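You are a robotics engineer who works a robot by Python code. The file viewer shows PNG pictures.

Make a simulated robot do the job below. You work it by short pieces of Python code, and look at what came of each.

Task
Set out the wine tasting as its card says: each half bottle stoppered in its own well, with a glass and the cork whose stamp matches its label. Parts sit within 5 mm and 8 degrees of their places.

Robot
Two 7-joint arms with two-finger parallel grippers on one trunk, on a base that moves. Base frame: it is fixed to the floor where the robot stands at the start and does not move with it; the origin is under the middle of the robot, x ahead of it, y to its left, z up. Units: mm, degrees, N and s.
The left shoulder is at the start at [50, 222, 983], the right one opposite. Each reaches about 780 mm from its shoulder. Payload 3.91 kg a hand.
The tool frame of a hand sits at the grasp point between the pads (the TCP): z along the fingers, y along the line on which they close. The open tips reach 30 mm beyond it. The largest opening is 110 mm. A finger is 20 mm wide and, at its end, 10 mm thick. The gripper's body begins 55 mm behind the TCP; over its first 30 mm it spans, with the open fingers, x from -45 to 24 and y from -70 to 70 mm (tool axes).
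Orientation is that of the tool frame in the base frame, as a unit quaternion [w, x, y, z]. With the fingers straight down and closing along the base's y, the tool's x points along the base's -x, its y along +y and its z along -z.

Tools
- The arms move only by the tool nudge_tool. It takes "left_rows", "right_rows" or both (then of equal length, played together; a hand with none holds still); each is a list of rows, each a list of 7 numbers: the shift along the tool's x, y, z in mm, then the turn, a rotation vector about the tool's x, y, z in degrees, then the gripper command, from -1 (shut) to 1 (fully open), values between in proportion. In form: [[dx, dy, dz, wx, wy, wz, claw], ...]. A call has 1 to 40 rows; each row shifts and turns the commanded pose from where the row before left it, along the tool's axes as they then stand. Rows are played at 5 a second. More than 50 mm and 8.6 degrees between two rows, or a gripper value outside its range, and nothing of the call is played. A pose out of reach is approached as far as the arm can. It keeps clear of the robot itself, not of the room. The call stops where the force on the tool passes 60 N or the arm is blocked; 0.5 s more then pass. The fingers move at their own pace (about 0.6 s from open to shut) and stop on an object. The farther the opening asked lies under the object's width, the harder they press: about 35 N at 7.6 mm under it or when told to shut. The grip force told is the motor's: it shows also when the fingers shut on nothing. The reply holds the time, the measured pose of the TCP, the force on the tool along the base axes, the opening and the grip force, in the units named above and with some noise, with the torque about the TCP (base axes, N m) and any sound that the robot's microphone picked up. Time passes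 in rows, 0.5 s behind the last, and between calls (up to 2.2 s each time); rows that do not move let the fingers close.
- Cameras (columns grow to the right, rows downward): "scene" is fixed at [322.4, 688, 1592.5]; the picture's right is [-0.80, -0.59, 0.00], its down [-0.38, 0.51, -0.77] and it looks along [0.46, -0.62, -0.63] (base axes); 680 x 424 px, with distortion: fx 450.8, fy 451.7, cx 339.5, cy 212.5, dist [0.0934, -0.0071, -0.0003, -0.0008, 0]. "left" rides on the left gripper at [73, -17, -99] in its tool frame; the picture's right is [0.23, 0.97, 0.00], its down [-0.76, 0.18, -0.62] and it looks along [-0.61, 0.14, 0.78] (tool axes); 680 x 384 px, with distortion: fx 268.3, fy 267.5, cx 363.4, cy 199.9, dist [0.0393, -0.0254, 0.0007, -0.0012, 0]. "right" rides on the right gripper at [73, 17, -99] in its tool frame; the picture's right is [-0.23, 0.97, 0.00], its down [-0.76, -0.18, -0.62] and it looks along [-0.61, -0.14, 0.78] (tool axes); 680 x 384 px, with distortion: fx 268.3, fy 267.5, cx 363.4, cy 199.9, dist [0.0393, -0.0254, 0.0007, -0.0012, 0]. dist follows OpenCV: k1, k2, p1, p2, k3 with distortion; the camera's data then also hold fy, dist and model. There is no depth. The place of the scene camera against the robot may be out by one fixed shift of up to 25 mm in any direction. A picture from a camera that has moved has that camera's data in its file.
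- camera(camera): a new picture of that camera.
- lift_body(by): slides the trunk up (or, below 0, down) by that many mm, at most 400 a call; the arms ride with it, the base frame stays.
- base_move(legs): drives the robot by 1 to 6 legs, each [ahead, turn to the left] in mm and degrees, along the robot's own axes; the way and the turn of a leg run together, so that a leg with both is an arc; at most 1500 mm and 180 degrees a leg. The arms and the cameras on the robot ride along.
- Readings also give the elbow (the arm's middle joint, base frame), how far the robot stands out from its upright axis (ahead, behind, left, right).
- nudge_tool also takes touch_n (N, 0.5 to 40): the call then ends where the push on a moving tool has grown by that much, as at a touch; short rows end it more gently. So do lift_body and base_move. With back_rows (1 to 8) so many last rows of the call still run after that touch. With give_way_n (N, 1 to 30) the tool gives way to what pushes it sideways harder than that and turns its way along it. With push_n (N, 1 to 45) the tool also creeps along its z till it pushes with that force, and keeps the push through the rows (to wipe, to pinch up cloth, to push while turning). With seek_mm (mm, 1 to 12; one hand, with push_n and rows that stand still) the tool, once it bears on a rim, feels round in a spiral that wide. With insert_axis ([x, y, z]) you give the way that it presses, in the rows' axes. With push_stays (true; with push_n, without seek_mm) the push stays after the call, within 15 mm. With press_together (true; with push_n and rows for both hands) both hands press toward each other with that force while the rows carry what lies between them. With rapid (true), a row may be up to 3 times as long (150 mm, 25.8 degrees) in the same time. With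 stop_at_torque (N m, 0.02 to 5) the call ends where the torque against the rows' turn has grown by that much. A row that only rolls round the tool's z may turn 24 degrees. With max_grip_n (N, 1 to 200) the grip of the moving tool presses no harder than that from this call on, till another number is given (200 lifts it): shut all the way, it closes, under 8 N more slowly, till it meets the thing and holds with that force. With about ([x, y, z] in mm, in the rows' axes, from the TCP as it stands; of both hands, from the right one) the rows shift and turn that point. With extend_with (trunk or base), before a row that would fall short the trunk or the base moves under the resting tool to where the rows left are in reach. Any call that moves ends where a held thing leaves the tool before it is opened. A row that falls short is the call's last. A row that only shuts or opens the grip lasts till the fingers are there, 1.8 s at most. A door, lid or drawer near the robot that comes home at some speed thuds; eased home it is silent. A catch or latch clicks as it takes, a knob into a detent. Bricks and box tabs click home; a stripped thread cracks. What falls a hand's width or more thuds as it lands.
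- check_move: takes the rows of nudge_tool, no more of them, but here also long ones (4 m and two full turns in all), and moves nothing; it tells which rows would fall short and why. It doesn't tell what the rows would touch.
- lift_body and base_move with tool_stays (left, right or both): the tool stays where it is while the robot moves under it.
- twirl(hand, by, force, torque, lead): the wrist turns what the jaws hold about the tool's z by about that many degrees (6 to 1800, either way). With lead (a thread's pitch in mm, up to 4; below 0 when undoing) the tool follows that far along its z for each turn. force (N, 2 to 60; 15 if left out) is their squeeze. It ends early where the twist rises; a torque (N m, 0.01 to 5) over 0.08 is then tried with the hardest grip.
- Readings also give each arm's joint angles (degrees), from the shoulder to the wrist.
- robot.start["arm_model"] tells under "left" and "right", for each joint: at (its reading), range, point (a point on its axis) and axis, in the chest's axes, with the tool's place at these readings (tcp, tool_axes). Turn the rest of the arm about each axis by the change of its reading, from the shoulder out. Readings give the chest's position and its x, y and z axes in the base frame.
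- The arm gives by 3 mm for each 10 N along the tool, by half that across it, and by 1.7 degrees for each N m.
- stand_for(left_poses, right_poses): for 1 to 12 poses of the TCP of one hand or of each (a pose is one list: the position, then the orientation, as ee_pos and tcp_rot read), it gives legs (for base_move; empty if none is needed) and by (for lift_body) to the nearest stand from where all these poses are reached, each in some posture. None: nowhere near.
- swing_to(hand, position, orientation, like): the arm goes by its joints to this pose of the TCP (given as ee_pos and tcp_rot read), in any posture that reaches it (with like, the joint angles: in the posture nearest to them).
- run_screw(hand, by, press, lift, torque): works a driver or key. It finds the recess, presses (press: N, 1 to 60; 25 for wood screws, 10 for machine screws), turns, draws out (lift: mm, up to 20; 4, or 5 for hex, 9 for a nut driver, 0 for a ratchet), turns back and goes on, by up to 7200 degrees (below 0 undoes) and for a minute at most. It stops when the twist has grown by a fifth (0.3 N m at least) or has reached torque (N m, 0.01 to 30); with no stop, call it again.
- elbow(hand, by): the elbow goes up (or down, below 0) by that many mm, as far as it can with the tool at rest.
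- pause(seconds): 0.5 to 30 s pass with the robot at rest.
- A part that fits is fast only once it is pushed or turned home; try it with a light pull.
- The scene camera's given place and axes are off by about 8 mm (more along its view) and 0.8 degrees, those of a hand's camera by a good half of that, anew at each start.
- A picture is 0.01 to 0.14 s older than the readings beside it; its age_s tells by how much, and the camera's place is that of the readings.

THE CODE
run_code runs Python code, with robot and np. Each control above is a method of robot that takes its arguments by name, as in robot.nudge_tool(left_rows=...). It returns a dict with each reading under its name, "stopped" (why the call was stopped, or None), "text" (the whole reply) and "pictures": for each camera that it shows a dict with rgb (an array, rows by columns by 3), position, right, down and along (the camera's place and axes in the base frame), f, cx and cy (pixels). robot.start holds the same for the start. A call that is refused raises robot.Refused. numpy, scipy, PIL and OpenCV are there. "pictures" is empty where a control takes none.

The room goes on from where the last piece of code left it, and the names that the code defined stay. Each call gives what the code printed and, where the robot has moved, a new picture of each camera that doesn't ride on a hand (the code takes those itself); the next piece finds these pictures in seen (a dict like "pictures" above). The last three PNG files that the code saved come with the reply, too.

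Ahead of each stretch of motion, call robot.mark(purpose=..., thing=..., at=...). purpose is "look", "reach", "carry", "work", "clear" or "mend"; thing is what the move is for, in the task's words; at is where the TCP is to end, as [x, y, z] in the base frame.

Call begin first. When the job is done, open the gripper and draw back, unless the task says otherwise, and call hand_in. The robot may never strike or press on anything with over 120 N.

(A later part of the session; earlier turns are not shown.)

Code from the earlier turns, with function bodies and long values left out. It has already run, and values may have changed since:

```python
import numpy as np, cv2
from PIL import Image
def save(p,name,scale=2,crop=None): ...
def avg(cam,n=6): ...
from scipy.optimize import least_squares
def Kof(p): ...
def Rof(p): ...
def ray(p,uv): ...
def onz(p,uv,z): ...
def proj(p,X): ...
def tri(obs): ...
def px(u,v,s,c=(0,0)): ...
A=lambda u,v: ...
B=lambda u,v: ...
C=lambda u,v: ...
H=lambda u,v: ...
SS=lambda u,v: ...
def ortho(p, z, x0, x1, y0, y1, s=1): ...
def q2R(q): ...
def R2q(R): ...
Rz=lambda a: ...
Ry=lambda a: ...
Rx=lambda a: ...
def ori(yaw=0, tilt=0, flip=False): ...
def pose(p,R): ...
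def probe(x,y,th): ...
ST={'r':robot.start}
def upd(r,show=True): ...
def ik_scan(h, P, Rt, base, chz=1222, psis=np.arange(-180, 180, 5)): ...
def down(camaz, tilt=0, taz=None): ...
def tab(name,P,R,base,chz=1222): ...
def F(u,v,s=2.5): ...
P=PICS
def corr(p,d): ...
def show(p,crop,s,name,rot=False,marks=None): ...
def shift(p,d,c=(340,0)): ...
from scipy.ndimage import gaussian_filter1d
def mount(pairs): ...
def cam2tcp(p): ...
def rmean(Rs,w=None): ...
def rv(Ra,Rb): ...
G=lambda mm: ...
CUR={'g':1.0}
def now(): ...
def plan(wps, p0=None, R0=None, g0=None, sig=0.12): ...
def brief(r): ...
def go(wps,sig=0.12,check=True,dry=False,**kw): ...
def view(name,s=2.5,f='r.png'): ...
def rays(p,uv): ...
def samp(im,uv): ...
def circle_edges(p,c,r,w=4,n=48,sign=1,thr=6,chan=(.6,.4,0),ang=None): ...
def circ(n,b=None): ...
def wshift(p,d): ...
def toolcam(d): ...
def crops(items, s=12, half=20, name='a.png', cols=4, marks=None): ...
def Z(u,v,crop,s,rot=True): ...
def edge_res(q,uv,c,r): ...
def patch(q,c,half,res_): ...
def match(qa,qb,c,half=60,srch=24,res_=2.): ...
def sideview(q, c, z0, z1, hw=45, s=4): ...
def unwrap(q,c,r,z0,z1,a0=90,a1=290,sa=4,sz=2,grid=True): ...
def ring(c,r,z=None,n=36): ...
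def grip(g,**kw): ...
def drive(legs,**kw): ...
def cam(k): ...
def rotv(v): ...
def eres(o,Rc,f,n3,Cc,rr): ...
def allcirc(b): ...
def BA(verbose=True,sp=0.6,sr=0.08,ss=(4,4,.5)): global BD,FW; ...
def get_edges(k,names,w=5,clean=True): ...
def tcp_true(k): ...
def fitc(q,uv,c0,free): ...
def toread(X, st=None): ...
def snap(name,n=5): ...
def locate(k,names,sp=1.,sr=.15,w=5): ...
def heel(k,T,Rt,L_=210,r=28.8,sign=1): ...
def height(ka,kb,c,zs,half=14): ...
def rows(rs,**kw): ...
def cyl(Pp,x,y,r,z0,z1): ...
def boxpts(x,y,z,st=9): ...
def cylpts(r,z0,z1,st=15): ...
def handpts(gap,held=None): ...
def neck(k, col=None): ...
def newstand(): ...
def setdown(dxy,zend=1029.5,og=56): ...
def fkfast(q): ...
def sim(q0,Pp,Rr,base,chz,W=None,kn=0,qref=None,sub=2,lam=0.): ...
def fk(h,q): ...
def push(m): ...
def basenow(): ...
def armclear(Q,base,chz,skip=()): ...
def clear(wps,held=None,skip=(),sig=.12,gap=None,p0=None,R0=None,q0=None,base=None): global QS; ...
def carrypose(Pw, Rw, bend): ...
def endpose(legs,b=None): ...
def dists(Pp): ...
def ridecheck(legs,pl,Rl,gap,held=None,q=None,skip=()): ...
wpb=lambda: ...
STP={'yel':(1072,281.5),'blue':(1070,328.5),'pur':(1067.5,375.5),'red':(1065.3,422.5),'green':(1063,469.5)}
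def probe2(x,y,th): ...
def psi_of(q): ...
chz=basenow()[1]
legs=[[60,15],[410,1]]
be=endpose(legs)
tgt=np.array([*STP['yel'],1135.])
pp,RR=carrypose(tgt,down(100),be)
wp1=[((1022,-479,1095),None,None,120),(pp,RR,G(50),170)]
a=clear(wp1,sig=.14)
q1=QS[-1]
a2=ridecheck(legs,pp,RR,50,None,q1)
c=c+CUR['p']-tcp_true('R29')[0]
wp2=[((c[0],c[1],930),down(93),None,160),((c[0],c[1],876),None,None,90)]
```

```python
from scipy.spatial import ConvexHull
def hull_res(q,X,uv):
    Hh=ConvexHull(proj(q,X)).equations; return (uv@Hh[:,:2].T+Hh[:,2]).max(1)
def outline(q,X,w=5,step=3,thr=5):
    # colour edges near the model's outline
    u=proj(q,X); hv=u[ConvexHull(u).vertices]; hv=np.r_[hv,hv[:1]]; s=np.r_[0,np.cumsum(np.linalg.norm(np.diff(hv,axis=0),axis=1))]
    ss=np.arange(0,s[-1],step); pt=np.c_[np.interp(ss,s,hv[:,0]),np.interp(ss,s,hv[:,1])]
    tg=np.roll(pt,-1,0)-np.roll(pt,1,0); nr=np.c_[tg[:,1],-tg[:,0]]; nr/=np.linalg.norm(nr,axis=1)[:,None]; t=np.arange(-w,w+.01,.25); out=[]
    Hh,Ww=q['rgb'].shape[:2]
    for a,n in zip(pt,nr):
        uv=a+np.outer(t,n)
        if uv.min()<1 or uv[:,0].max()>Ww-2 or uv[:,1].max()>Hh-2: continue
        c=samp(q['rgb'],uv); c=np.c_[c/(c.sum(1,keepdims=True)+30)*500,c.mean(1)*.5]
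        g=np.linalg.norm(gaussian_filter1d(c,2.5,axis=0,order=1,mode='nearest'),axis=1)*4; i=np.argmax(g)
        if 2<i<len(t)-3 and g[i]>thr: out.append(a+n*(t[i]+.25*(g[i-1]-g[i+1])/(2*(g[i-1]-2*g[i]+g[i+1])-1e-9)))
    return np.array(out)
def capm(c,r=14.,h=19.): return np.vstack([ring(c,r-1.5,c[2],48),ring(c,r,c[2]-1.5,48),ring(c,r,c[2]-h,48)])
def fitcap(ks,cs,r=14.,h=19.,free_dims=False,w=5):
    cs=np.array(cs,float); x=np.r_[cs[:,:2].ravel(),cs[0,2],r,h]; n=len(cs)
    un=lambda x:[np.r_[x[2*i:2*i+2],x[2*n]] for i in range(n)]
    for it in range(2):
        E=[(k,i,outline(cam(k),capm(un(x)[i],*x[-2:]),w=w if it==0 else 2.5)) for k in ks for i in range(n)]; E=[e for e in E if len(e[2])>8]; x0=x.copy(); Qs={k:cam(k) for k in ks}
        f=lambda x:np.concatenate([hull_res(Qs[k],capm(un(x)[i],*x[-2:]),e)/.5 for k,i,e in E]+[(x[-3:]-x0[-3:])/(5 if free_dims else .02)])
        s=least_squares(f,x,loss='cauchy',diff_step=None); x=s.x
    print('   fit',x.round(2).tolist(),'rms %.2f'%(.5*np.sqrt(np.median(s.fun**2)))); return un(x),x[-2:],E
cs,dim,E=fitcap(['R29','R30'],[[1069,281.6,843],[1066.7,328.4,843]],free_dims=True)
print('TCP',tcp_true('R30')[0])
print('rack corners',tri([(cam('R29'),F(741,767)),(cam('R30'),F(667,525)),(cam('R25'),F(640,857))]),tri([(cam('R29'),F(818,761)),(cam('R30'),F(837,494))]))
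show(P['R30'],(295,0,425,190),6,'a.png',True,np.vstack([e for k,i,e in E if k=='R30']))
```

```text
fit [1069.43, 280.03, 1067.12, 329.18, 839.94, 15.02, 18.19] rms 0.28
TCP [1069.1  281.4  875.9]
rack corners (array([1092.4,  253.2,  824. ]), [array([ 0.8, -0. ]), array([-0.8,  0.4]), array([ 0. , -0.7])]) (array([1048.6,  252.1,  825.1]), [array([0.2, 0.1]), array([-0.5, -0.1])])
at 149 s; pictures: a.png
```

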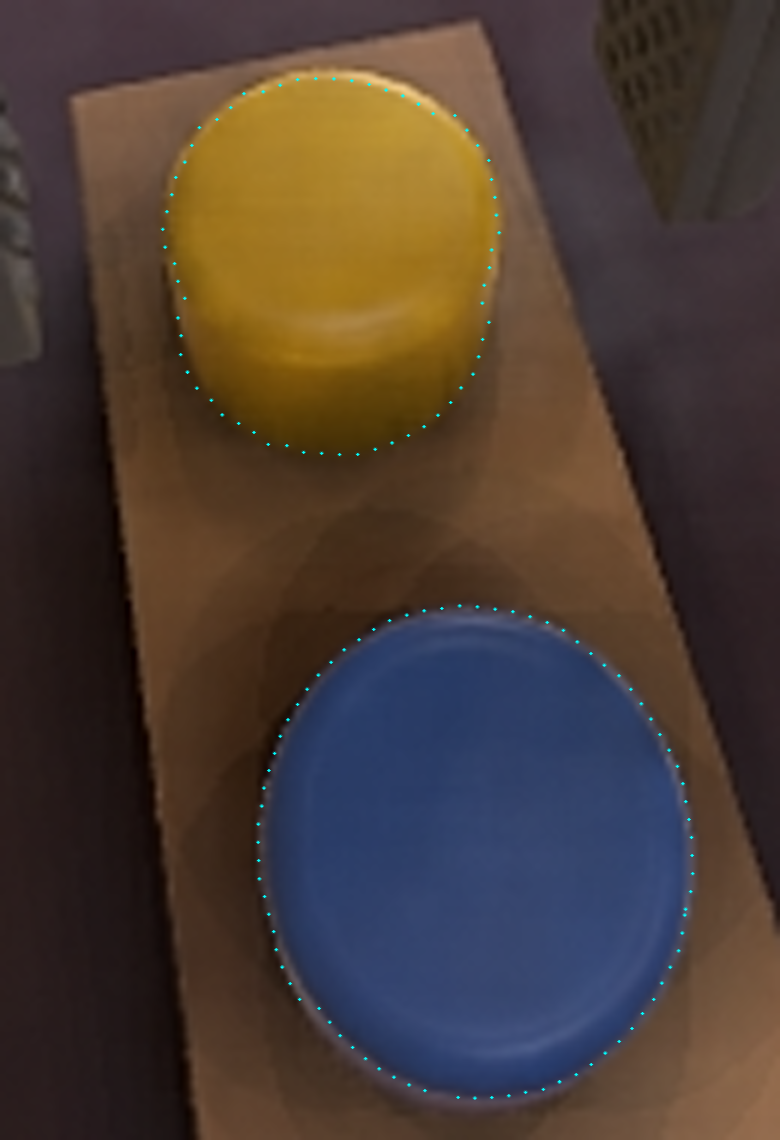

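```python
p=CUR['p']+[.2,-.5,0]
go([((p[0],p[1],857),None,G(42),40)]); snap('R31'); grip(-1); snap('R32')
robot.mark(purpose='carry',thing='yellow stopper',at=[1022,-380,1060])
p=CUR['p']; go([((p[0],p[1],905),None,None,50)]); snap('R33'); view('R33')
im=np.hstack([cv2.resize(P[k]['rgb'][70:230,310:425][::-1,::-1],None,fx=5,fy=5,interpolation=cv2.INTER_CUBIC) for k in ('R31','R32','R33')])
Image.fromarray(im).save('a.png')
```

```text
t 150.2 stop: None | pos [1070.3, 280.9, 857.4] F [0.7, 0.1, 0.6] T [0.0, -0.03, -0.09] gap 43.9 6.1
   q [8.7, 95.5, -65.6, 59.2, -46.9, 48.0, -54.8] elbow [884.7, 154.4, 1229.9] base [366.3, 95.1, 90.1] chest [364.6, 98.1, 1218.6]
   > right joints allow a turn about the tool's z of: [230.0, -120.0]
   err [ 0.4 -0.4  0.5] [-0.13, -0.03, 0.1]
t 150.9 stop: None | pos [1070.1, 281.1, 857.3] F [0.2, 0.4, 0.1] T [-0.04, -0.03, -0.02] gap 43.5 33.9
   q [8.6, 95.5, -65.5, 59.2, -47.1, 48.0, -54.5] elbow [885.8, 154.0, 1230.5] base [366.2, 95.1, 90.1] chest [364.5, 98.2, 1218.6]
   > left_mean force: [-0.16, -0.08, -0.26]
   > right_mean force: [0.86, -0.17, 0.03]
   > right joints allow a turn about the tool's z of: [230.0, -120.0]
   d [-0.  -0.   0.1] [-0.13, -0.09, 0.3]
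t 152.9 stop: stopped in row 8 (right hand): the held thing left the tool; the commanded pose is now the measured one | pos [1069.1, 282.1, 903.2] F [-0.2, 0.0, 0.8] T [0.0, 0.01, -0.01] gap 0.0 24.5
   q [9.2, 102.7, -65.7, 64.6, -45.1, 50.0, -54.1] elbow [880.7, 148.1, 1267.5] base [366.3, 95.1, 90.1] chest [364.6, 98.2, 1218.7]
   > right joints allow a turn about the tool's z of: [270.0, -120.0]
   > stopped in row 8 (right hand): the held thing left the tool; the commanded pose is now the measured one
   err [-0.2  0.9 -1.9] [-0.16, -0.12, -0.06]
at 157 s; pictures: scene, r.png, a.png
```

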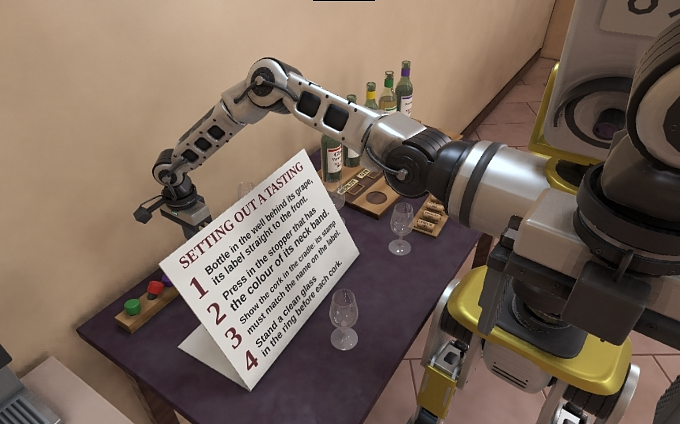

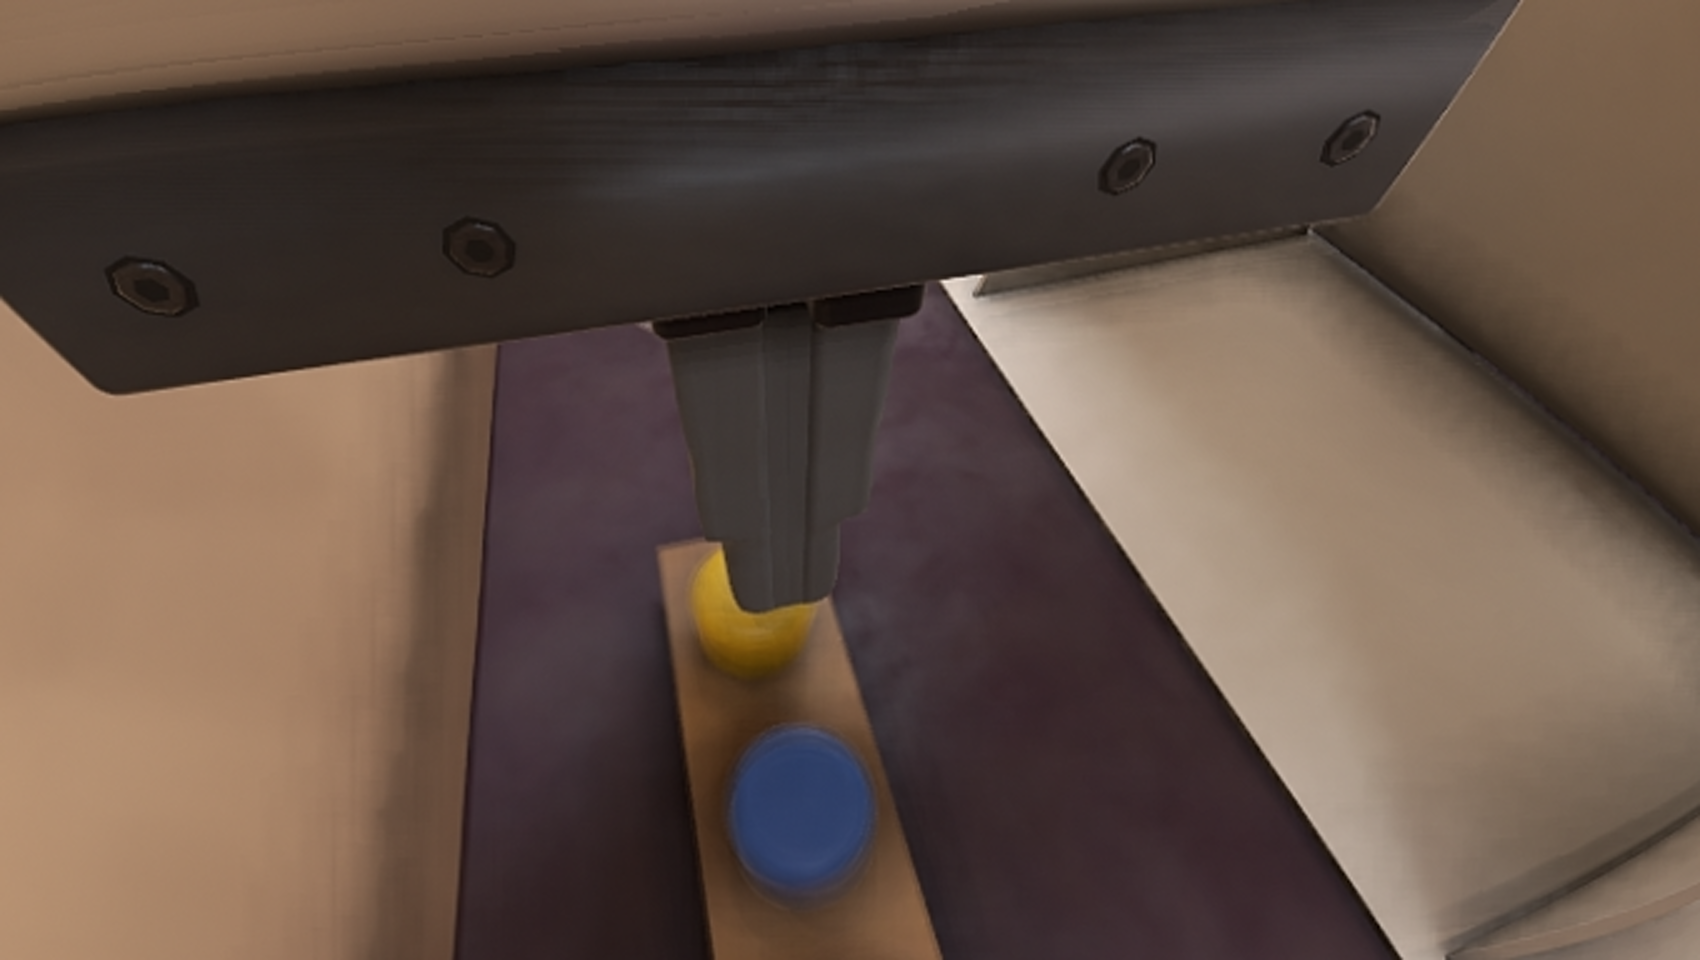

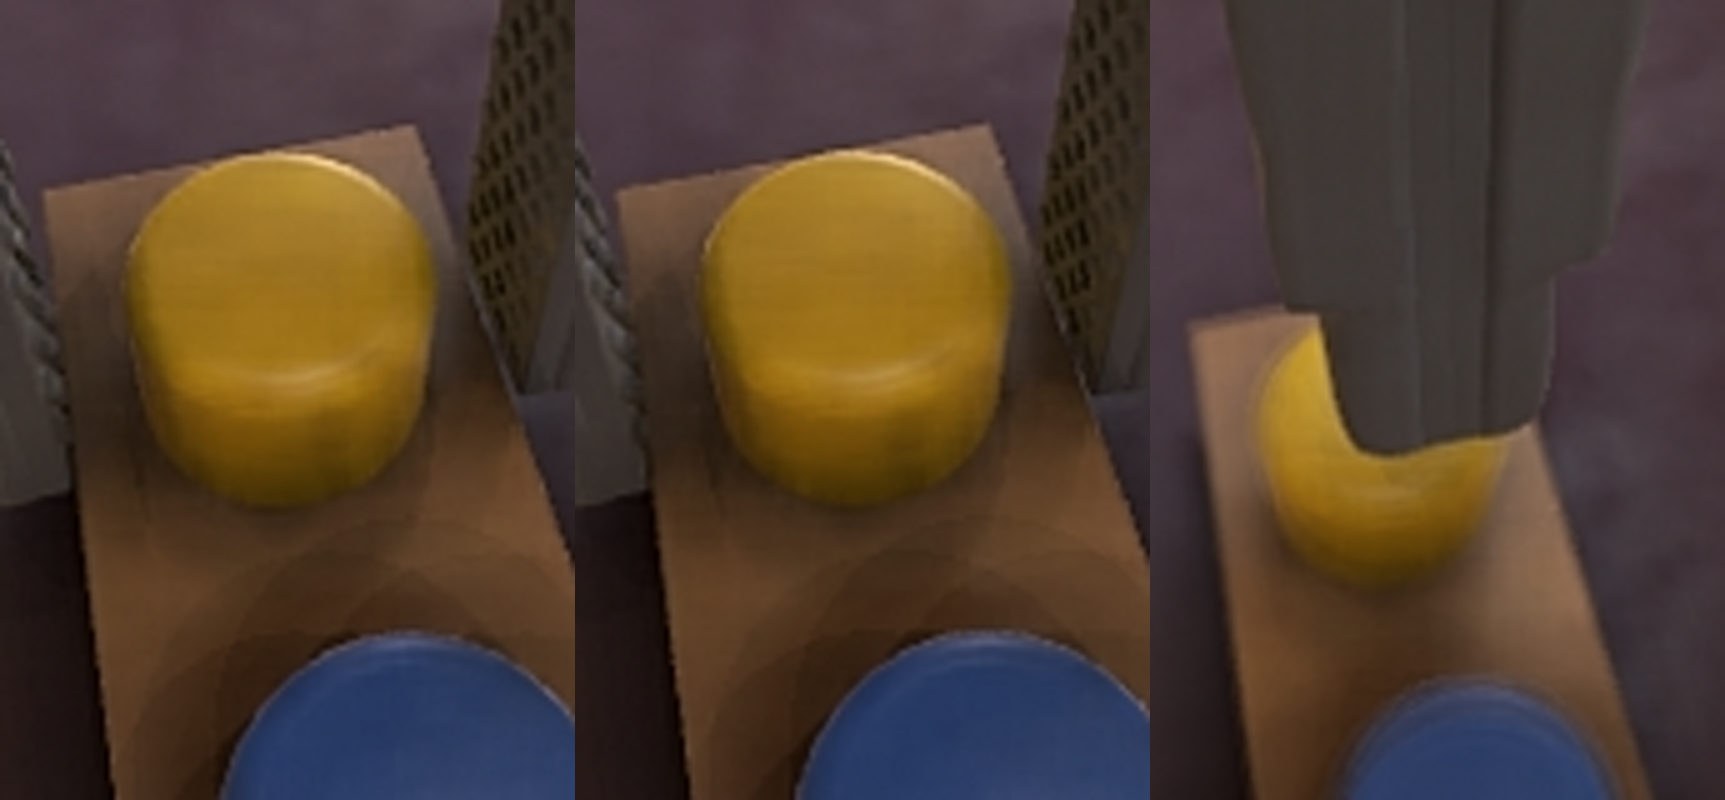

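```python
snap('R34'); view('R34'); P['S2']=avg('scene',6)
im=np.hstack([cv2.resize(P[k]['rgb'][260:345,95:190],None,fx=9,fy=9,interpolation=cv2.INTER_CUBIC) for k in ('S0','S2')])
Image.fromarray(im).save('a.png')
print('rack corners',tri([(cam('R29'),F(741,767)),(cam('R30'),F(667,525)),(cam('R31'),Z(45,190,(310,70,425,230),5))]),tri([(cam('R29'),F(818,761)),(cam('R30'),F(837,494)),(cam('R31'),Z(413,125,(310,70,425,230),5))]))
print(tcp_true('R31')[0])
```

```text
rack corners (array([1092.2,  253.6,  825. ]), [array([ 0.7, -0.1]), array([-1.1,  0.8]), array([-0.4, -0.4])]) (array([1048.9,  252.3,  826.2]), [array([0.4, 0.1]), array([-0.4,  0.5]), array([-0.5, -0.6])])
[1069.5  280.7  857.3]
at 157 s; pictures: r.png, a.png
```

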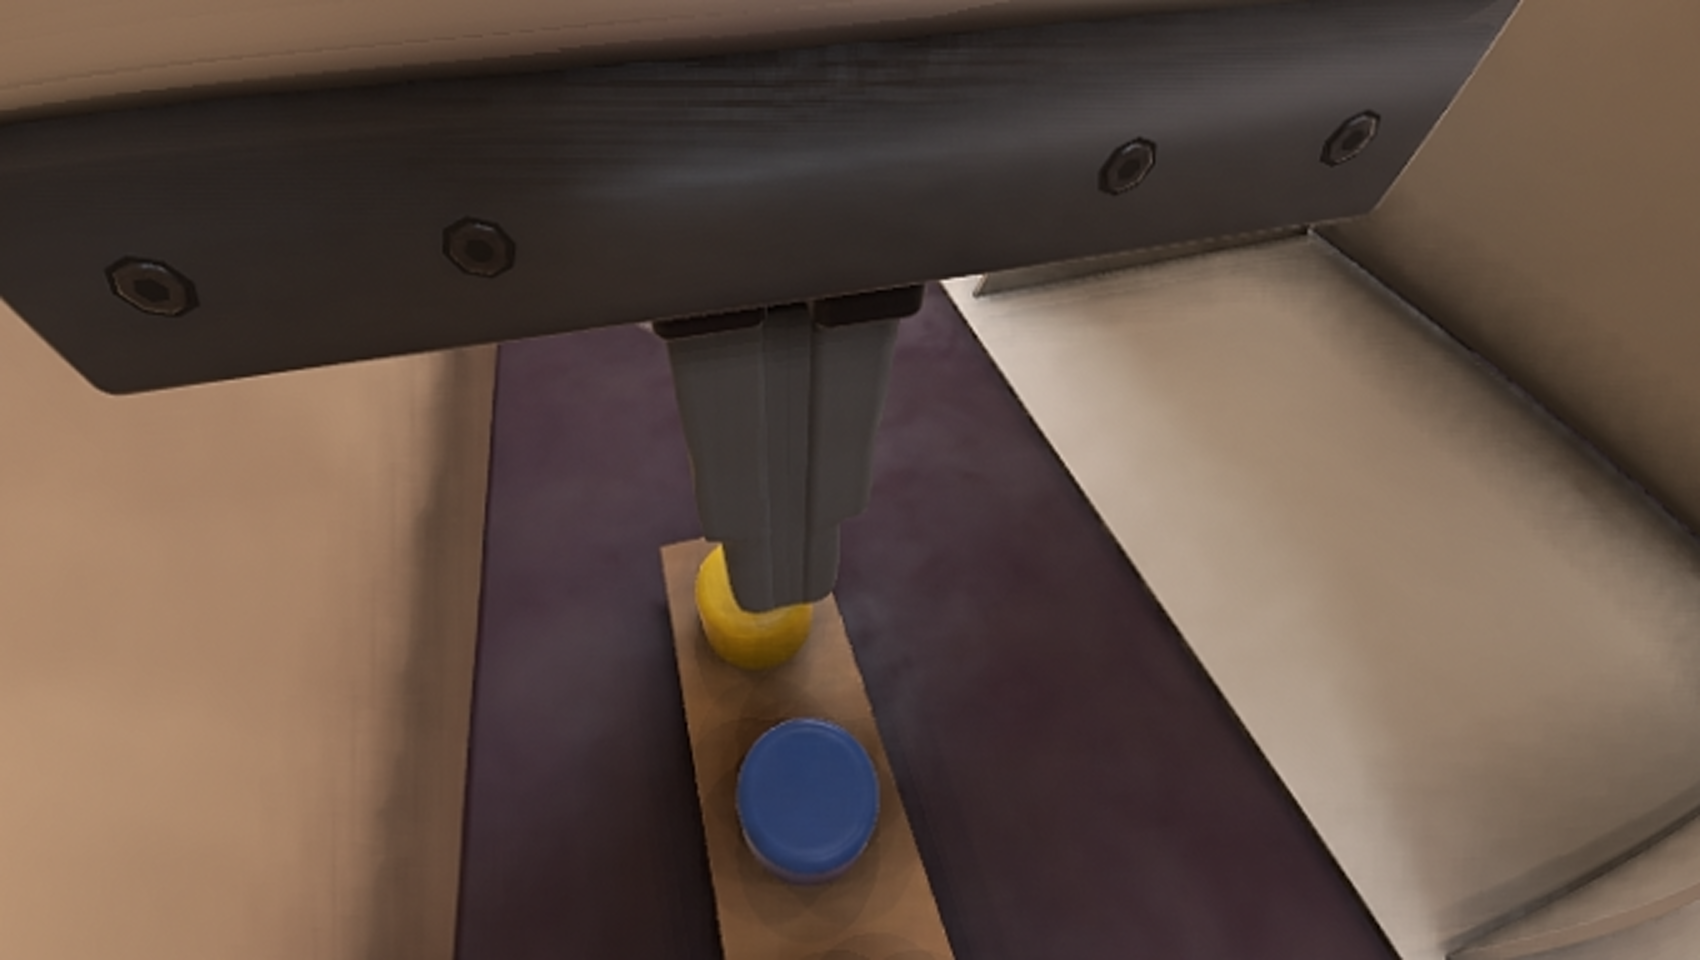

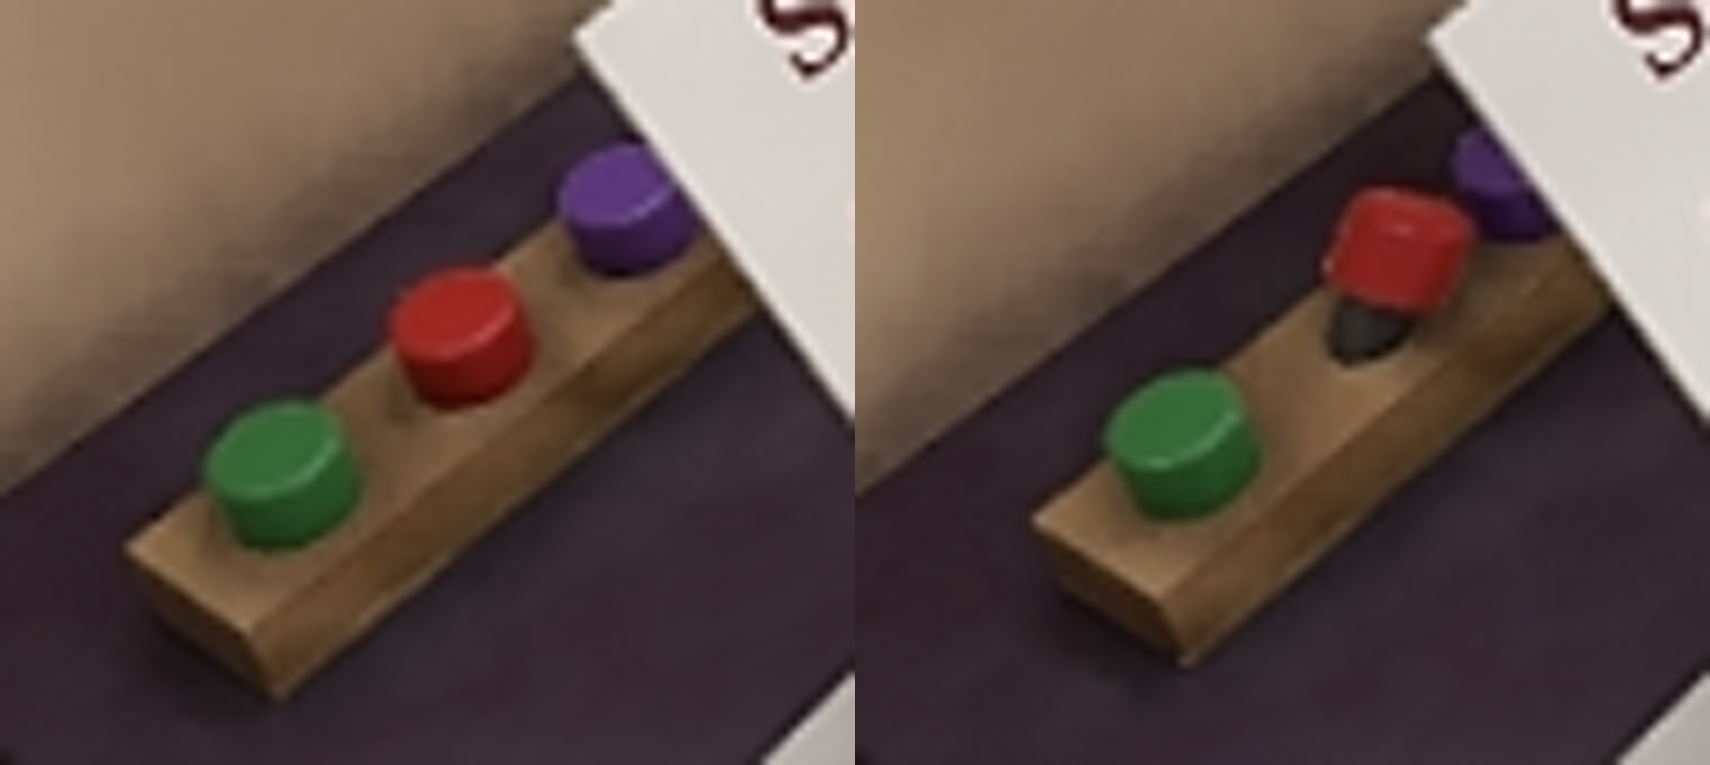

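```python
cs,dim,E=fitcap(['R29','R30','R31'],[[1069.4,281.6,845]],r=14.4,h=18,free_dims=True)
cs2,_,_=fitcap(['R34'],[onz(cam('R34'),F(808,797),845)],r=dim[0],h=dim[1])
c=onz(cam('R34'),F(754,597),845); print(c,cs2[0]+[2,-47,0],onz(cam('R34'),F(661,547),827))
robot.mark(purpose='mend',thing='yellow stopper',at=[c[0],c[1],862])
go([((c[0],c[1],884),down(93),G(44),40)]); snap('R35'); view('R35')
cs,_,E=fitcap(['R35'],[c,cs2[0]],r=dim[0],h=dim[1]); print(tcp_true('R35')[0])
```

```text
fit [1069.41, 280.73, 843.22, 14.44, 20.37] rms 0.52
   fit [1069.73, 317.56, 845.0, 14.46, 20.36] rms 0.20
[1074.4  273.7  845. ] [1071.7  270.6  845. ] [1098.   244.1  827. ]
t 158.9 stop: None | pos [1074.9, 273.0, 881.9] F [0.3, 0.4, 0.3] T [-0.02, 0.01, 0.0] gap 43.8 0.1
   q [9.2, 99.7, -67.4, 61.4, -43.6, 49.0, -56.7] elbow [882.8, 148.8, 1251.9] base [366.3, 95.1, 90.1] chest [364.6, 98.1, 1218.7]
   > right joints allow a turn about the tool's z of: [270.0, -120.0]
   err [ 0.5 -0.5 -1.5] [-0.02, 0.12, 0.05]
   fit [1074.35, 270.15, 1069.95, 317.44, 845.0, 14.43, 20.36] rms 0.20
[1074.3  273.2  883.2]
at 159 s; pictures: scene, r.png
```

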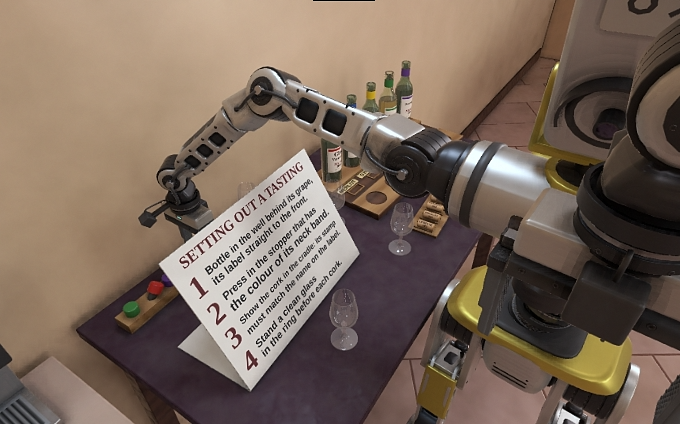

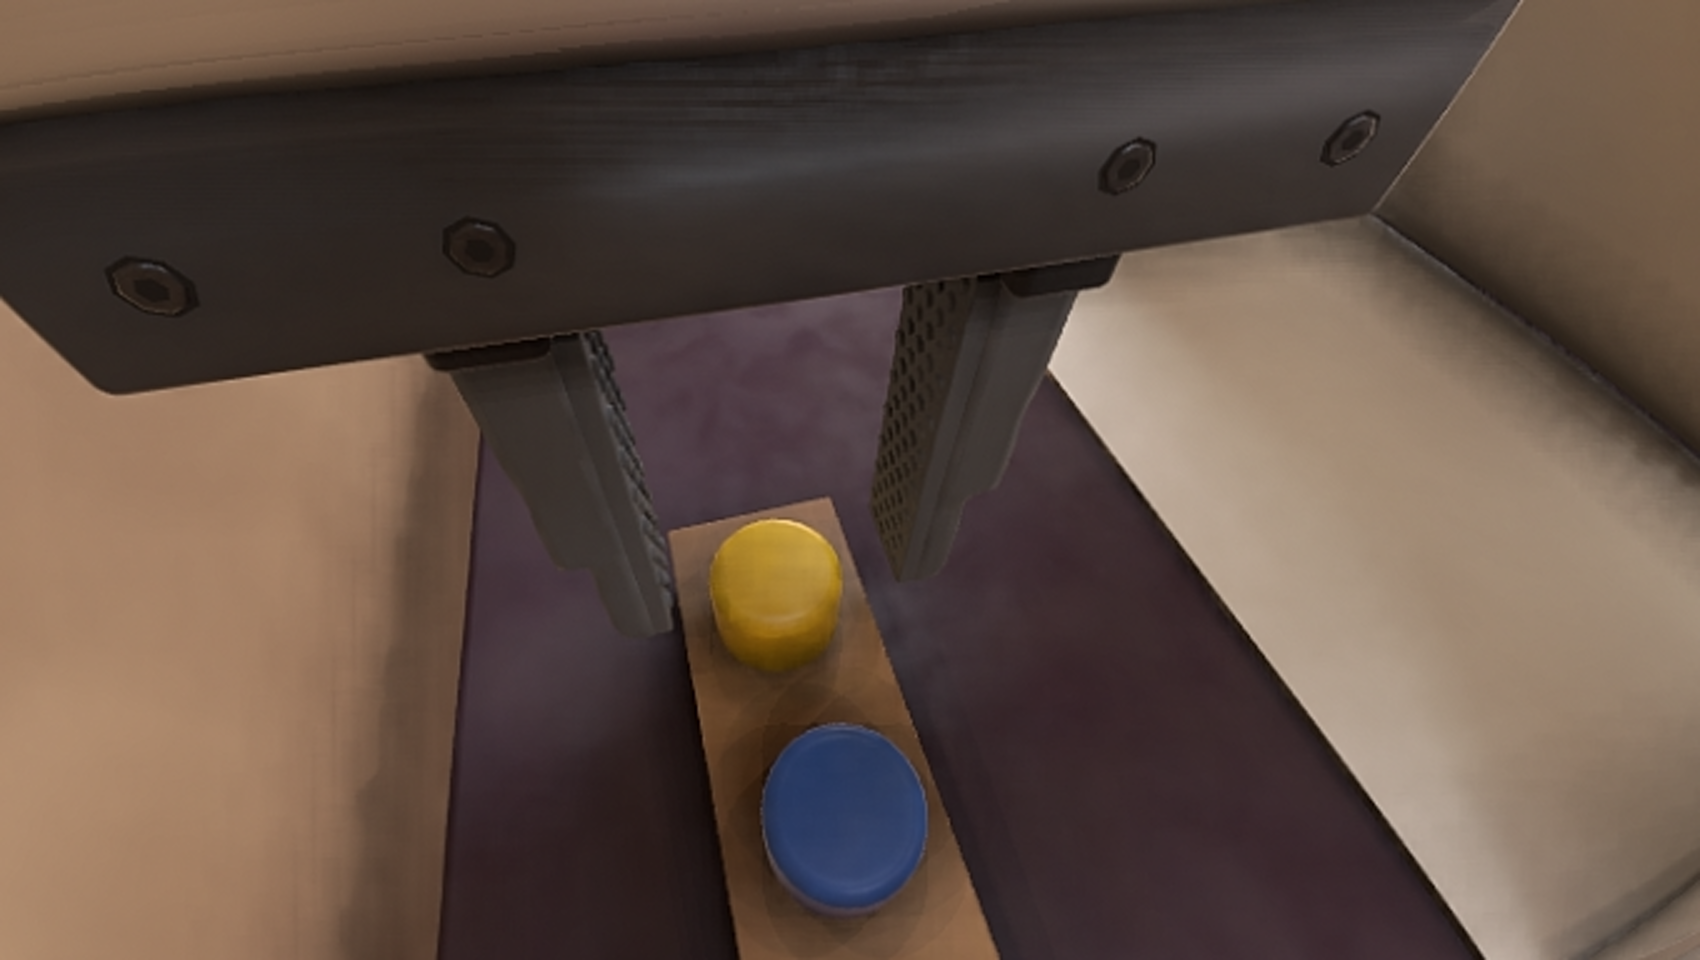

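```python
cs,_,E=fitcap(['R35'],[[1074.3,270,844],[1070,317.4,844]],r=14.5,h=20)
p=cs[0]+CUR['p']-tcp_true('R35')[0]
go([((p[0],p[1],861.5),None,None,40)]); r=grip(-1); snap('R36')
if 25<r['right_finger_gap']<31:
    robot.mark(purpose='carry',thing='yellow stopper',at=[1022,-380,1062])
    p=CUR['p']; go([((p[0],p[1],915),None,None,55)]); snap('R37'); view('R37')
    im=np.hstack([cv2.resize(P[k]['rgb'][70:230,310:425][::-1,::-1],None,fx=6,fy=6,interpolation=cv2.INTER_CUBIC) for k in ('R36','R37')])
    Image.fromarray(im).save('a.png')
```

```text
fit [1074.27, 269.68, 1069.85, 317.26, 844.0, 14.53, 20.0] rms 0.22
t 160.4 stop: None | pos [1075.0, 269.5, 861.9] F [-1.0, -0.1, -0.6] T [-0.06, 0.0, 0.01] gap 43.8 0.1
   q [8.8, 96.5, -68.2, 58.9, -43.2, 47.6, -57.9] elbow [884.2, 155.9, 1232.4] base [366.3, 95.1, 90.1] chest [364.5, 98.1, 1218.6]
   > right joints allow a turn about the tool's z of: [230.0, -110.0]
   err [ 0.6 -0.3  0.2] [0.03, 0.01, 0.07]
t 161.0 stop: None | pos [1075.0, 269.4, 861.7] F [0.6, 0.2, 0.9] T [-0.04, 0.02, -0.01] gap 27.3 34.7
   q [8.8, 96.5, -68.2, 58.9, -43.2, 47.5, -57.8] elbow [884.2, 155.9, 1232.4] base [366.3, 95.1, 90.1] chest [364.6, 98.1, 1218.6]
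   > left_mean force: [-0.08, 0.37, 0.04]
   > right_mean force: [0.22, -0.2, -0.2]
   > right joints allow a turn about the tool's z of: [230.0, -110.0]
   d [ 0.3 -0.2 -0.1] [-0.03, -0.05, 0.04]
t 162.8 stop: None | pos [1074.9, 269.8, 914.5] F [0.5, -0.3, -0.4] T [-0.02, -0.03, 0.0] gap 27.3 34.6
   q [9.5, 105.0, -68.2, 65.2, -41.3, 50.1, -57.2] elbow [880.6, 142.5, 1275.1] base [366.3, 95.1, 90.1] chest [364.6, 98.2, 1218.6]
   > right joints allow a turn about the tool's z of: [270.0, -120.0]
   err [-0.7 -0.4 -1.3] [-0.04, -0.02, -0.01]
at 163 s; pictures: scene, r.png, a.png
```

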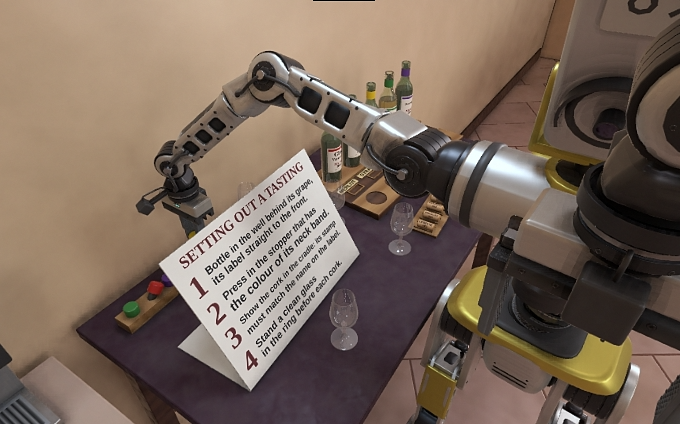

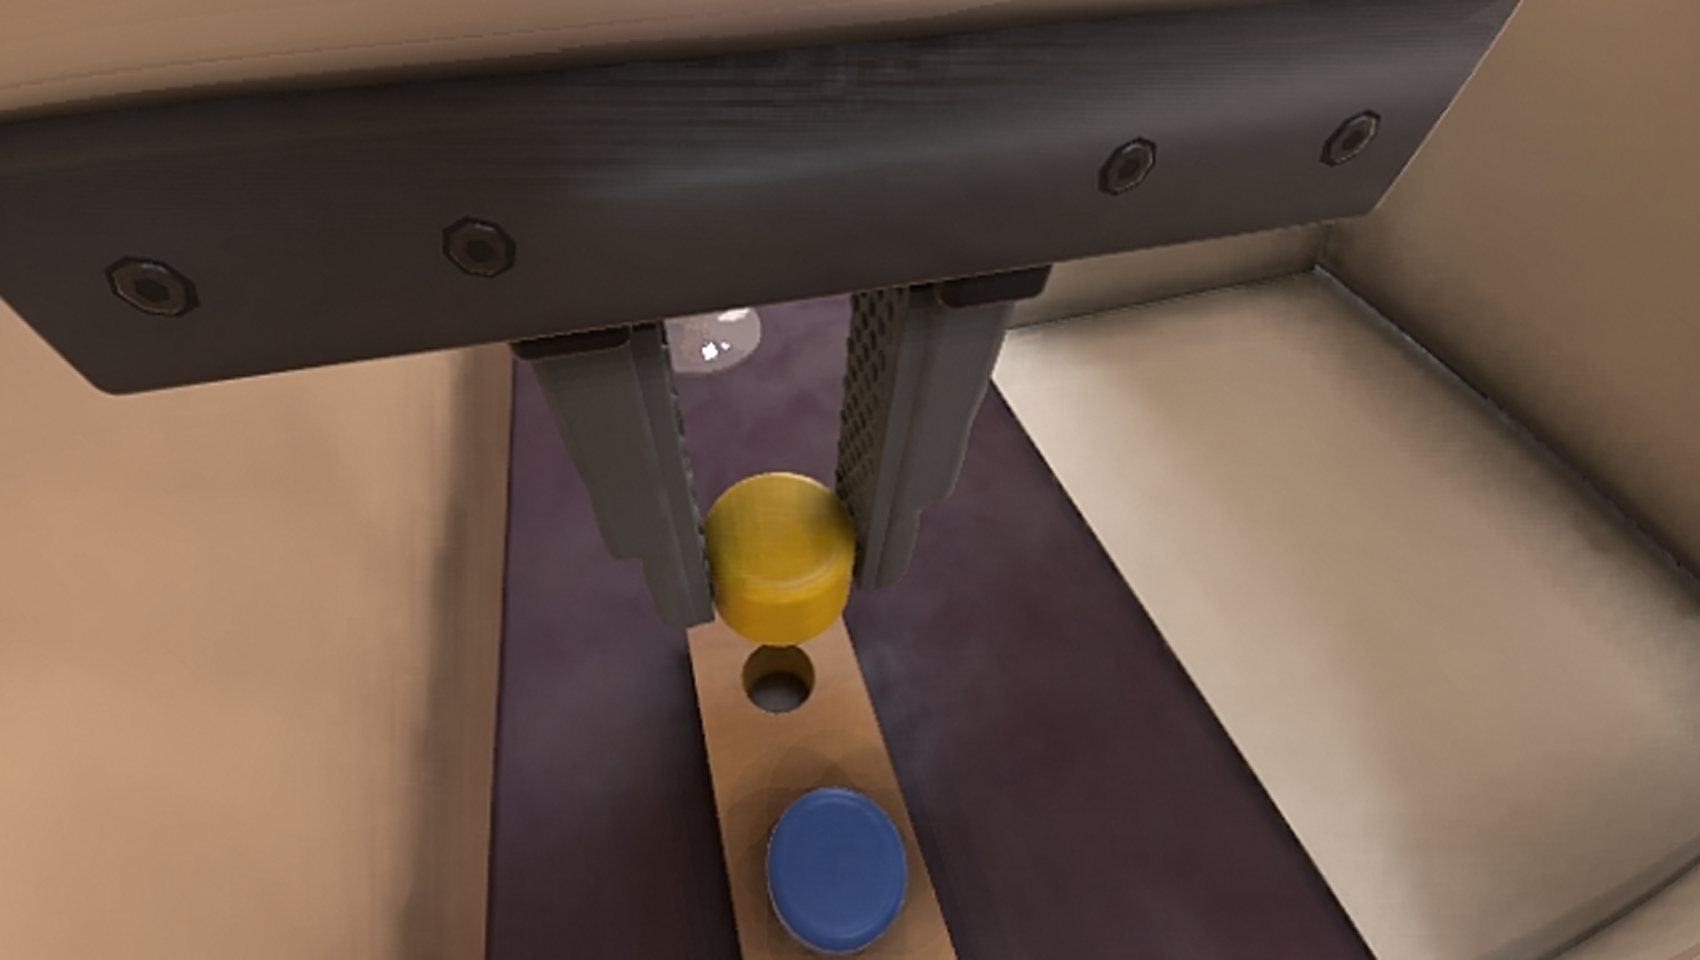

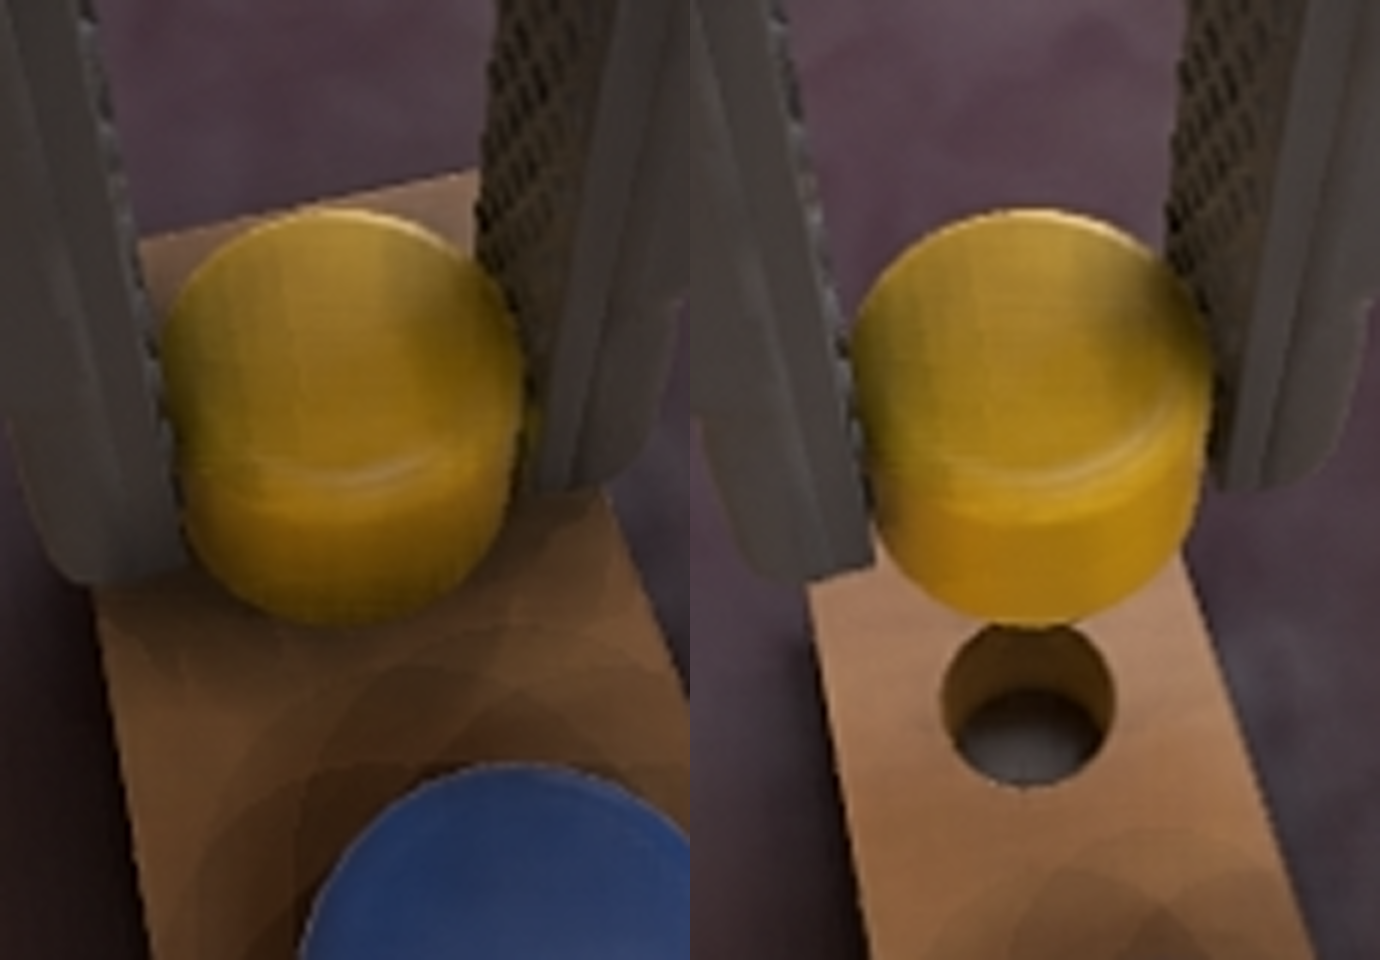

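```python
def tb(k):
    # camera in a frame that rides with the tool: x = tool x, y = -tool y, z = -tool z
    return neck(k)
def incap(k):
    P['_t']=tb(k); q=P['_t']; x=np.array([0,0,-17.5])
    for it in range(2):
        e=outline(q,capm(x,14.5,20),w=4 if it==0 else 2.5)
        f=lambda z:np.r_[hull_res(q,capm(z,14.5,20),e)/.5,(z[2]+17.5)/.7]
        s=least_squares(f,x,loss='cauchy'); x=s.x
    print('   cap in tool',(x*[1,-1,-1]).round(2).tolist(),'rms %.2f'%(.5*np.sqrt(np.median(s.fun**2)))); return x*[1,-1,-1]
incap('R37')
e=circle_edges(cam('R37'),np.array([1074.3,269.7,825.5]),10,w=3); print(fitc(cam('R37'),e,[1074.3,269.7,825.5,10],[0,1,3]),tcp_true('R37')[0])
p=CUR['p']; wp1=[((p[0],p[1],1040),None,None,170),((p[0]-8,p[1]-50,1140),None,None,170)]
a=clear(wp1,'s',gap=28,sig=.14); q1=QS[-1]; pl=np.array(wp1[-1][0]); Rl=CUR['R']
legs=[[-255,0]]; b,chz=basenow(); be=endpose(legs); Rm=Rz(be[2]-b[2]); p1=Rm@(pl-[b[0],b[1],0])+[be[0],be[1],0]; print(be,p1)
a2=ridecheck(legs,pl,Rl,28,'s',q1)
wp2=[((1022.4,-379.7,1137),down(110),None,190)]
a3=clear(wp2,'s',gap=28,sig=.14,p0=p1,R0=Rm@Rl,q0=q1,base=(be,chz)); print(psi_of(QS[-1]))
c=robot.check_move(right_rows=plan(wp1,sig=.14)[0]+plan(wp2,sig=.14,p0=p1,R0=Rm@Rl)[0])['text']; print(c)
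if min(a,a2,a3)>8 and c=='every row is in reach':
    go(wp1,sig=.14); drive(legs); newstand(); go(wp2,sig=.14); snap('R38'); view('R38')
```

```text
cap in tool [0.52, -0.39, 15.78] rms 0.40
(array([1075. ,  270.2,  825.5,    9.8]), np.float64(0.4746250578441875)) [1074.3  269.3  914.4]
10 rows; clearance {'wall': (32, 0)}
   arm {'wall': (53, 4)} q end [ 19. 133. -69.  72. -36.  73. -63.] elbow [ 817.   92. 1400.] margin [ 76.  14.  78.  63. 123.  42. 109.]
(np.float64(364.49800000816003), np.float64(-156.79997960000242), np.float64(89.97708168941708)) [1066.6  -35.5 1140. ]
   ride {'wall': 43}
12 rows; clearance {'yel': (31, 9), 'blue': (32, 8), 'red': (33, 5)}
   arm {} q end [  54.  152. -106.   61.  -45.   80. -120.] elbow [ 743. -315. 1365.] margin [ 85.  -5.  41.  59. 117.  35.  52.]
-45.19570387271271
every row is in reach
t 165.1 stop: None | pos [1066.3, 220.6, 1141.0] F [-0.5, -0.5, -0.2] T [0.03, 0.0, -0.01] gap 27.3 34.7
   q [19.1, 133.3, -68.6, 72.1, -35.5, 72.7, -63.5] elbow [817.6, 91.0, 1401.3] base [366.3, 95.1, 90.1] chest [364.5, 98.1, 1218.6]
   > right joints allow a turn about the tool's z of: [290.0, -120.0]
   err [-0.9  0.6  0.4] [-0.02, -0.0, -0.06]
t 166.8 stop: None | pos [1065.9, -38.3, 1141.0] F [0.5, -0.5, -0.8] T [0.01, 0.02, -0.01] gap 27.3 34.9
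   q [19.2, 133.3, -68.7, 72.2, -35.6, 72.6, -63.5] elbow [816.7, -163.1, 1401.3] base [364.1, -161.6, 90.0] chest [364.7, -161.6, 1217.2]
   now [1065.7  -38.4 1140.6] camaz 92.9 z [0.0006, 0.0042, -1.0]
t 169.6 stop: None | pos [1022.5, -378.6, 1135.7] F [-0.5, -0.3, 0.2] T [-0.03, 0.01, 0.04] gap 27.3 35.0
   q [39.3, 146.6, -121.9, 61.7, -19.5, 72.1, -131.4] elbow [763.8, -269.2, 1397.4] base [364.1, -161.8, 90.0] chest [364.4, -159.8, 1219.3]
   > right joints allow a turn about the tool's z of: [320.0, -40.0]
   err [-0.1  0.8 -0.2] [0.08, -0.2, 0.14]
at 170 s; pictures: scene, r.png
```

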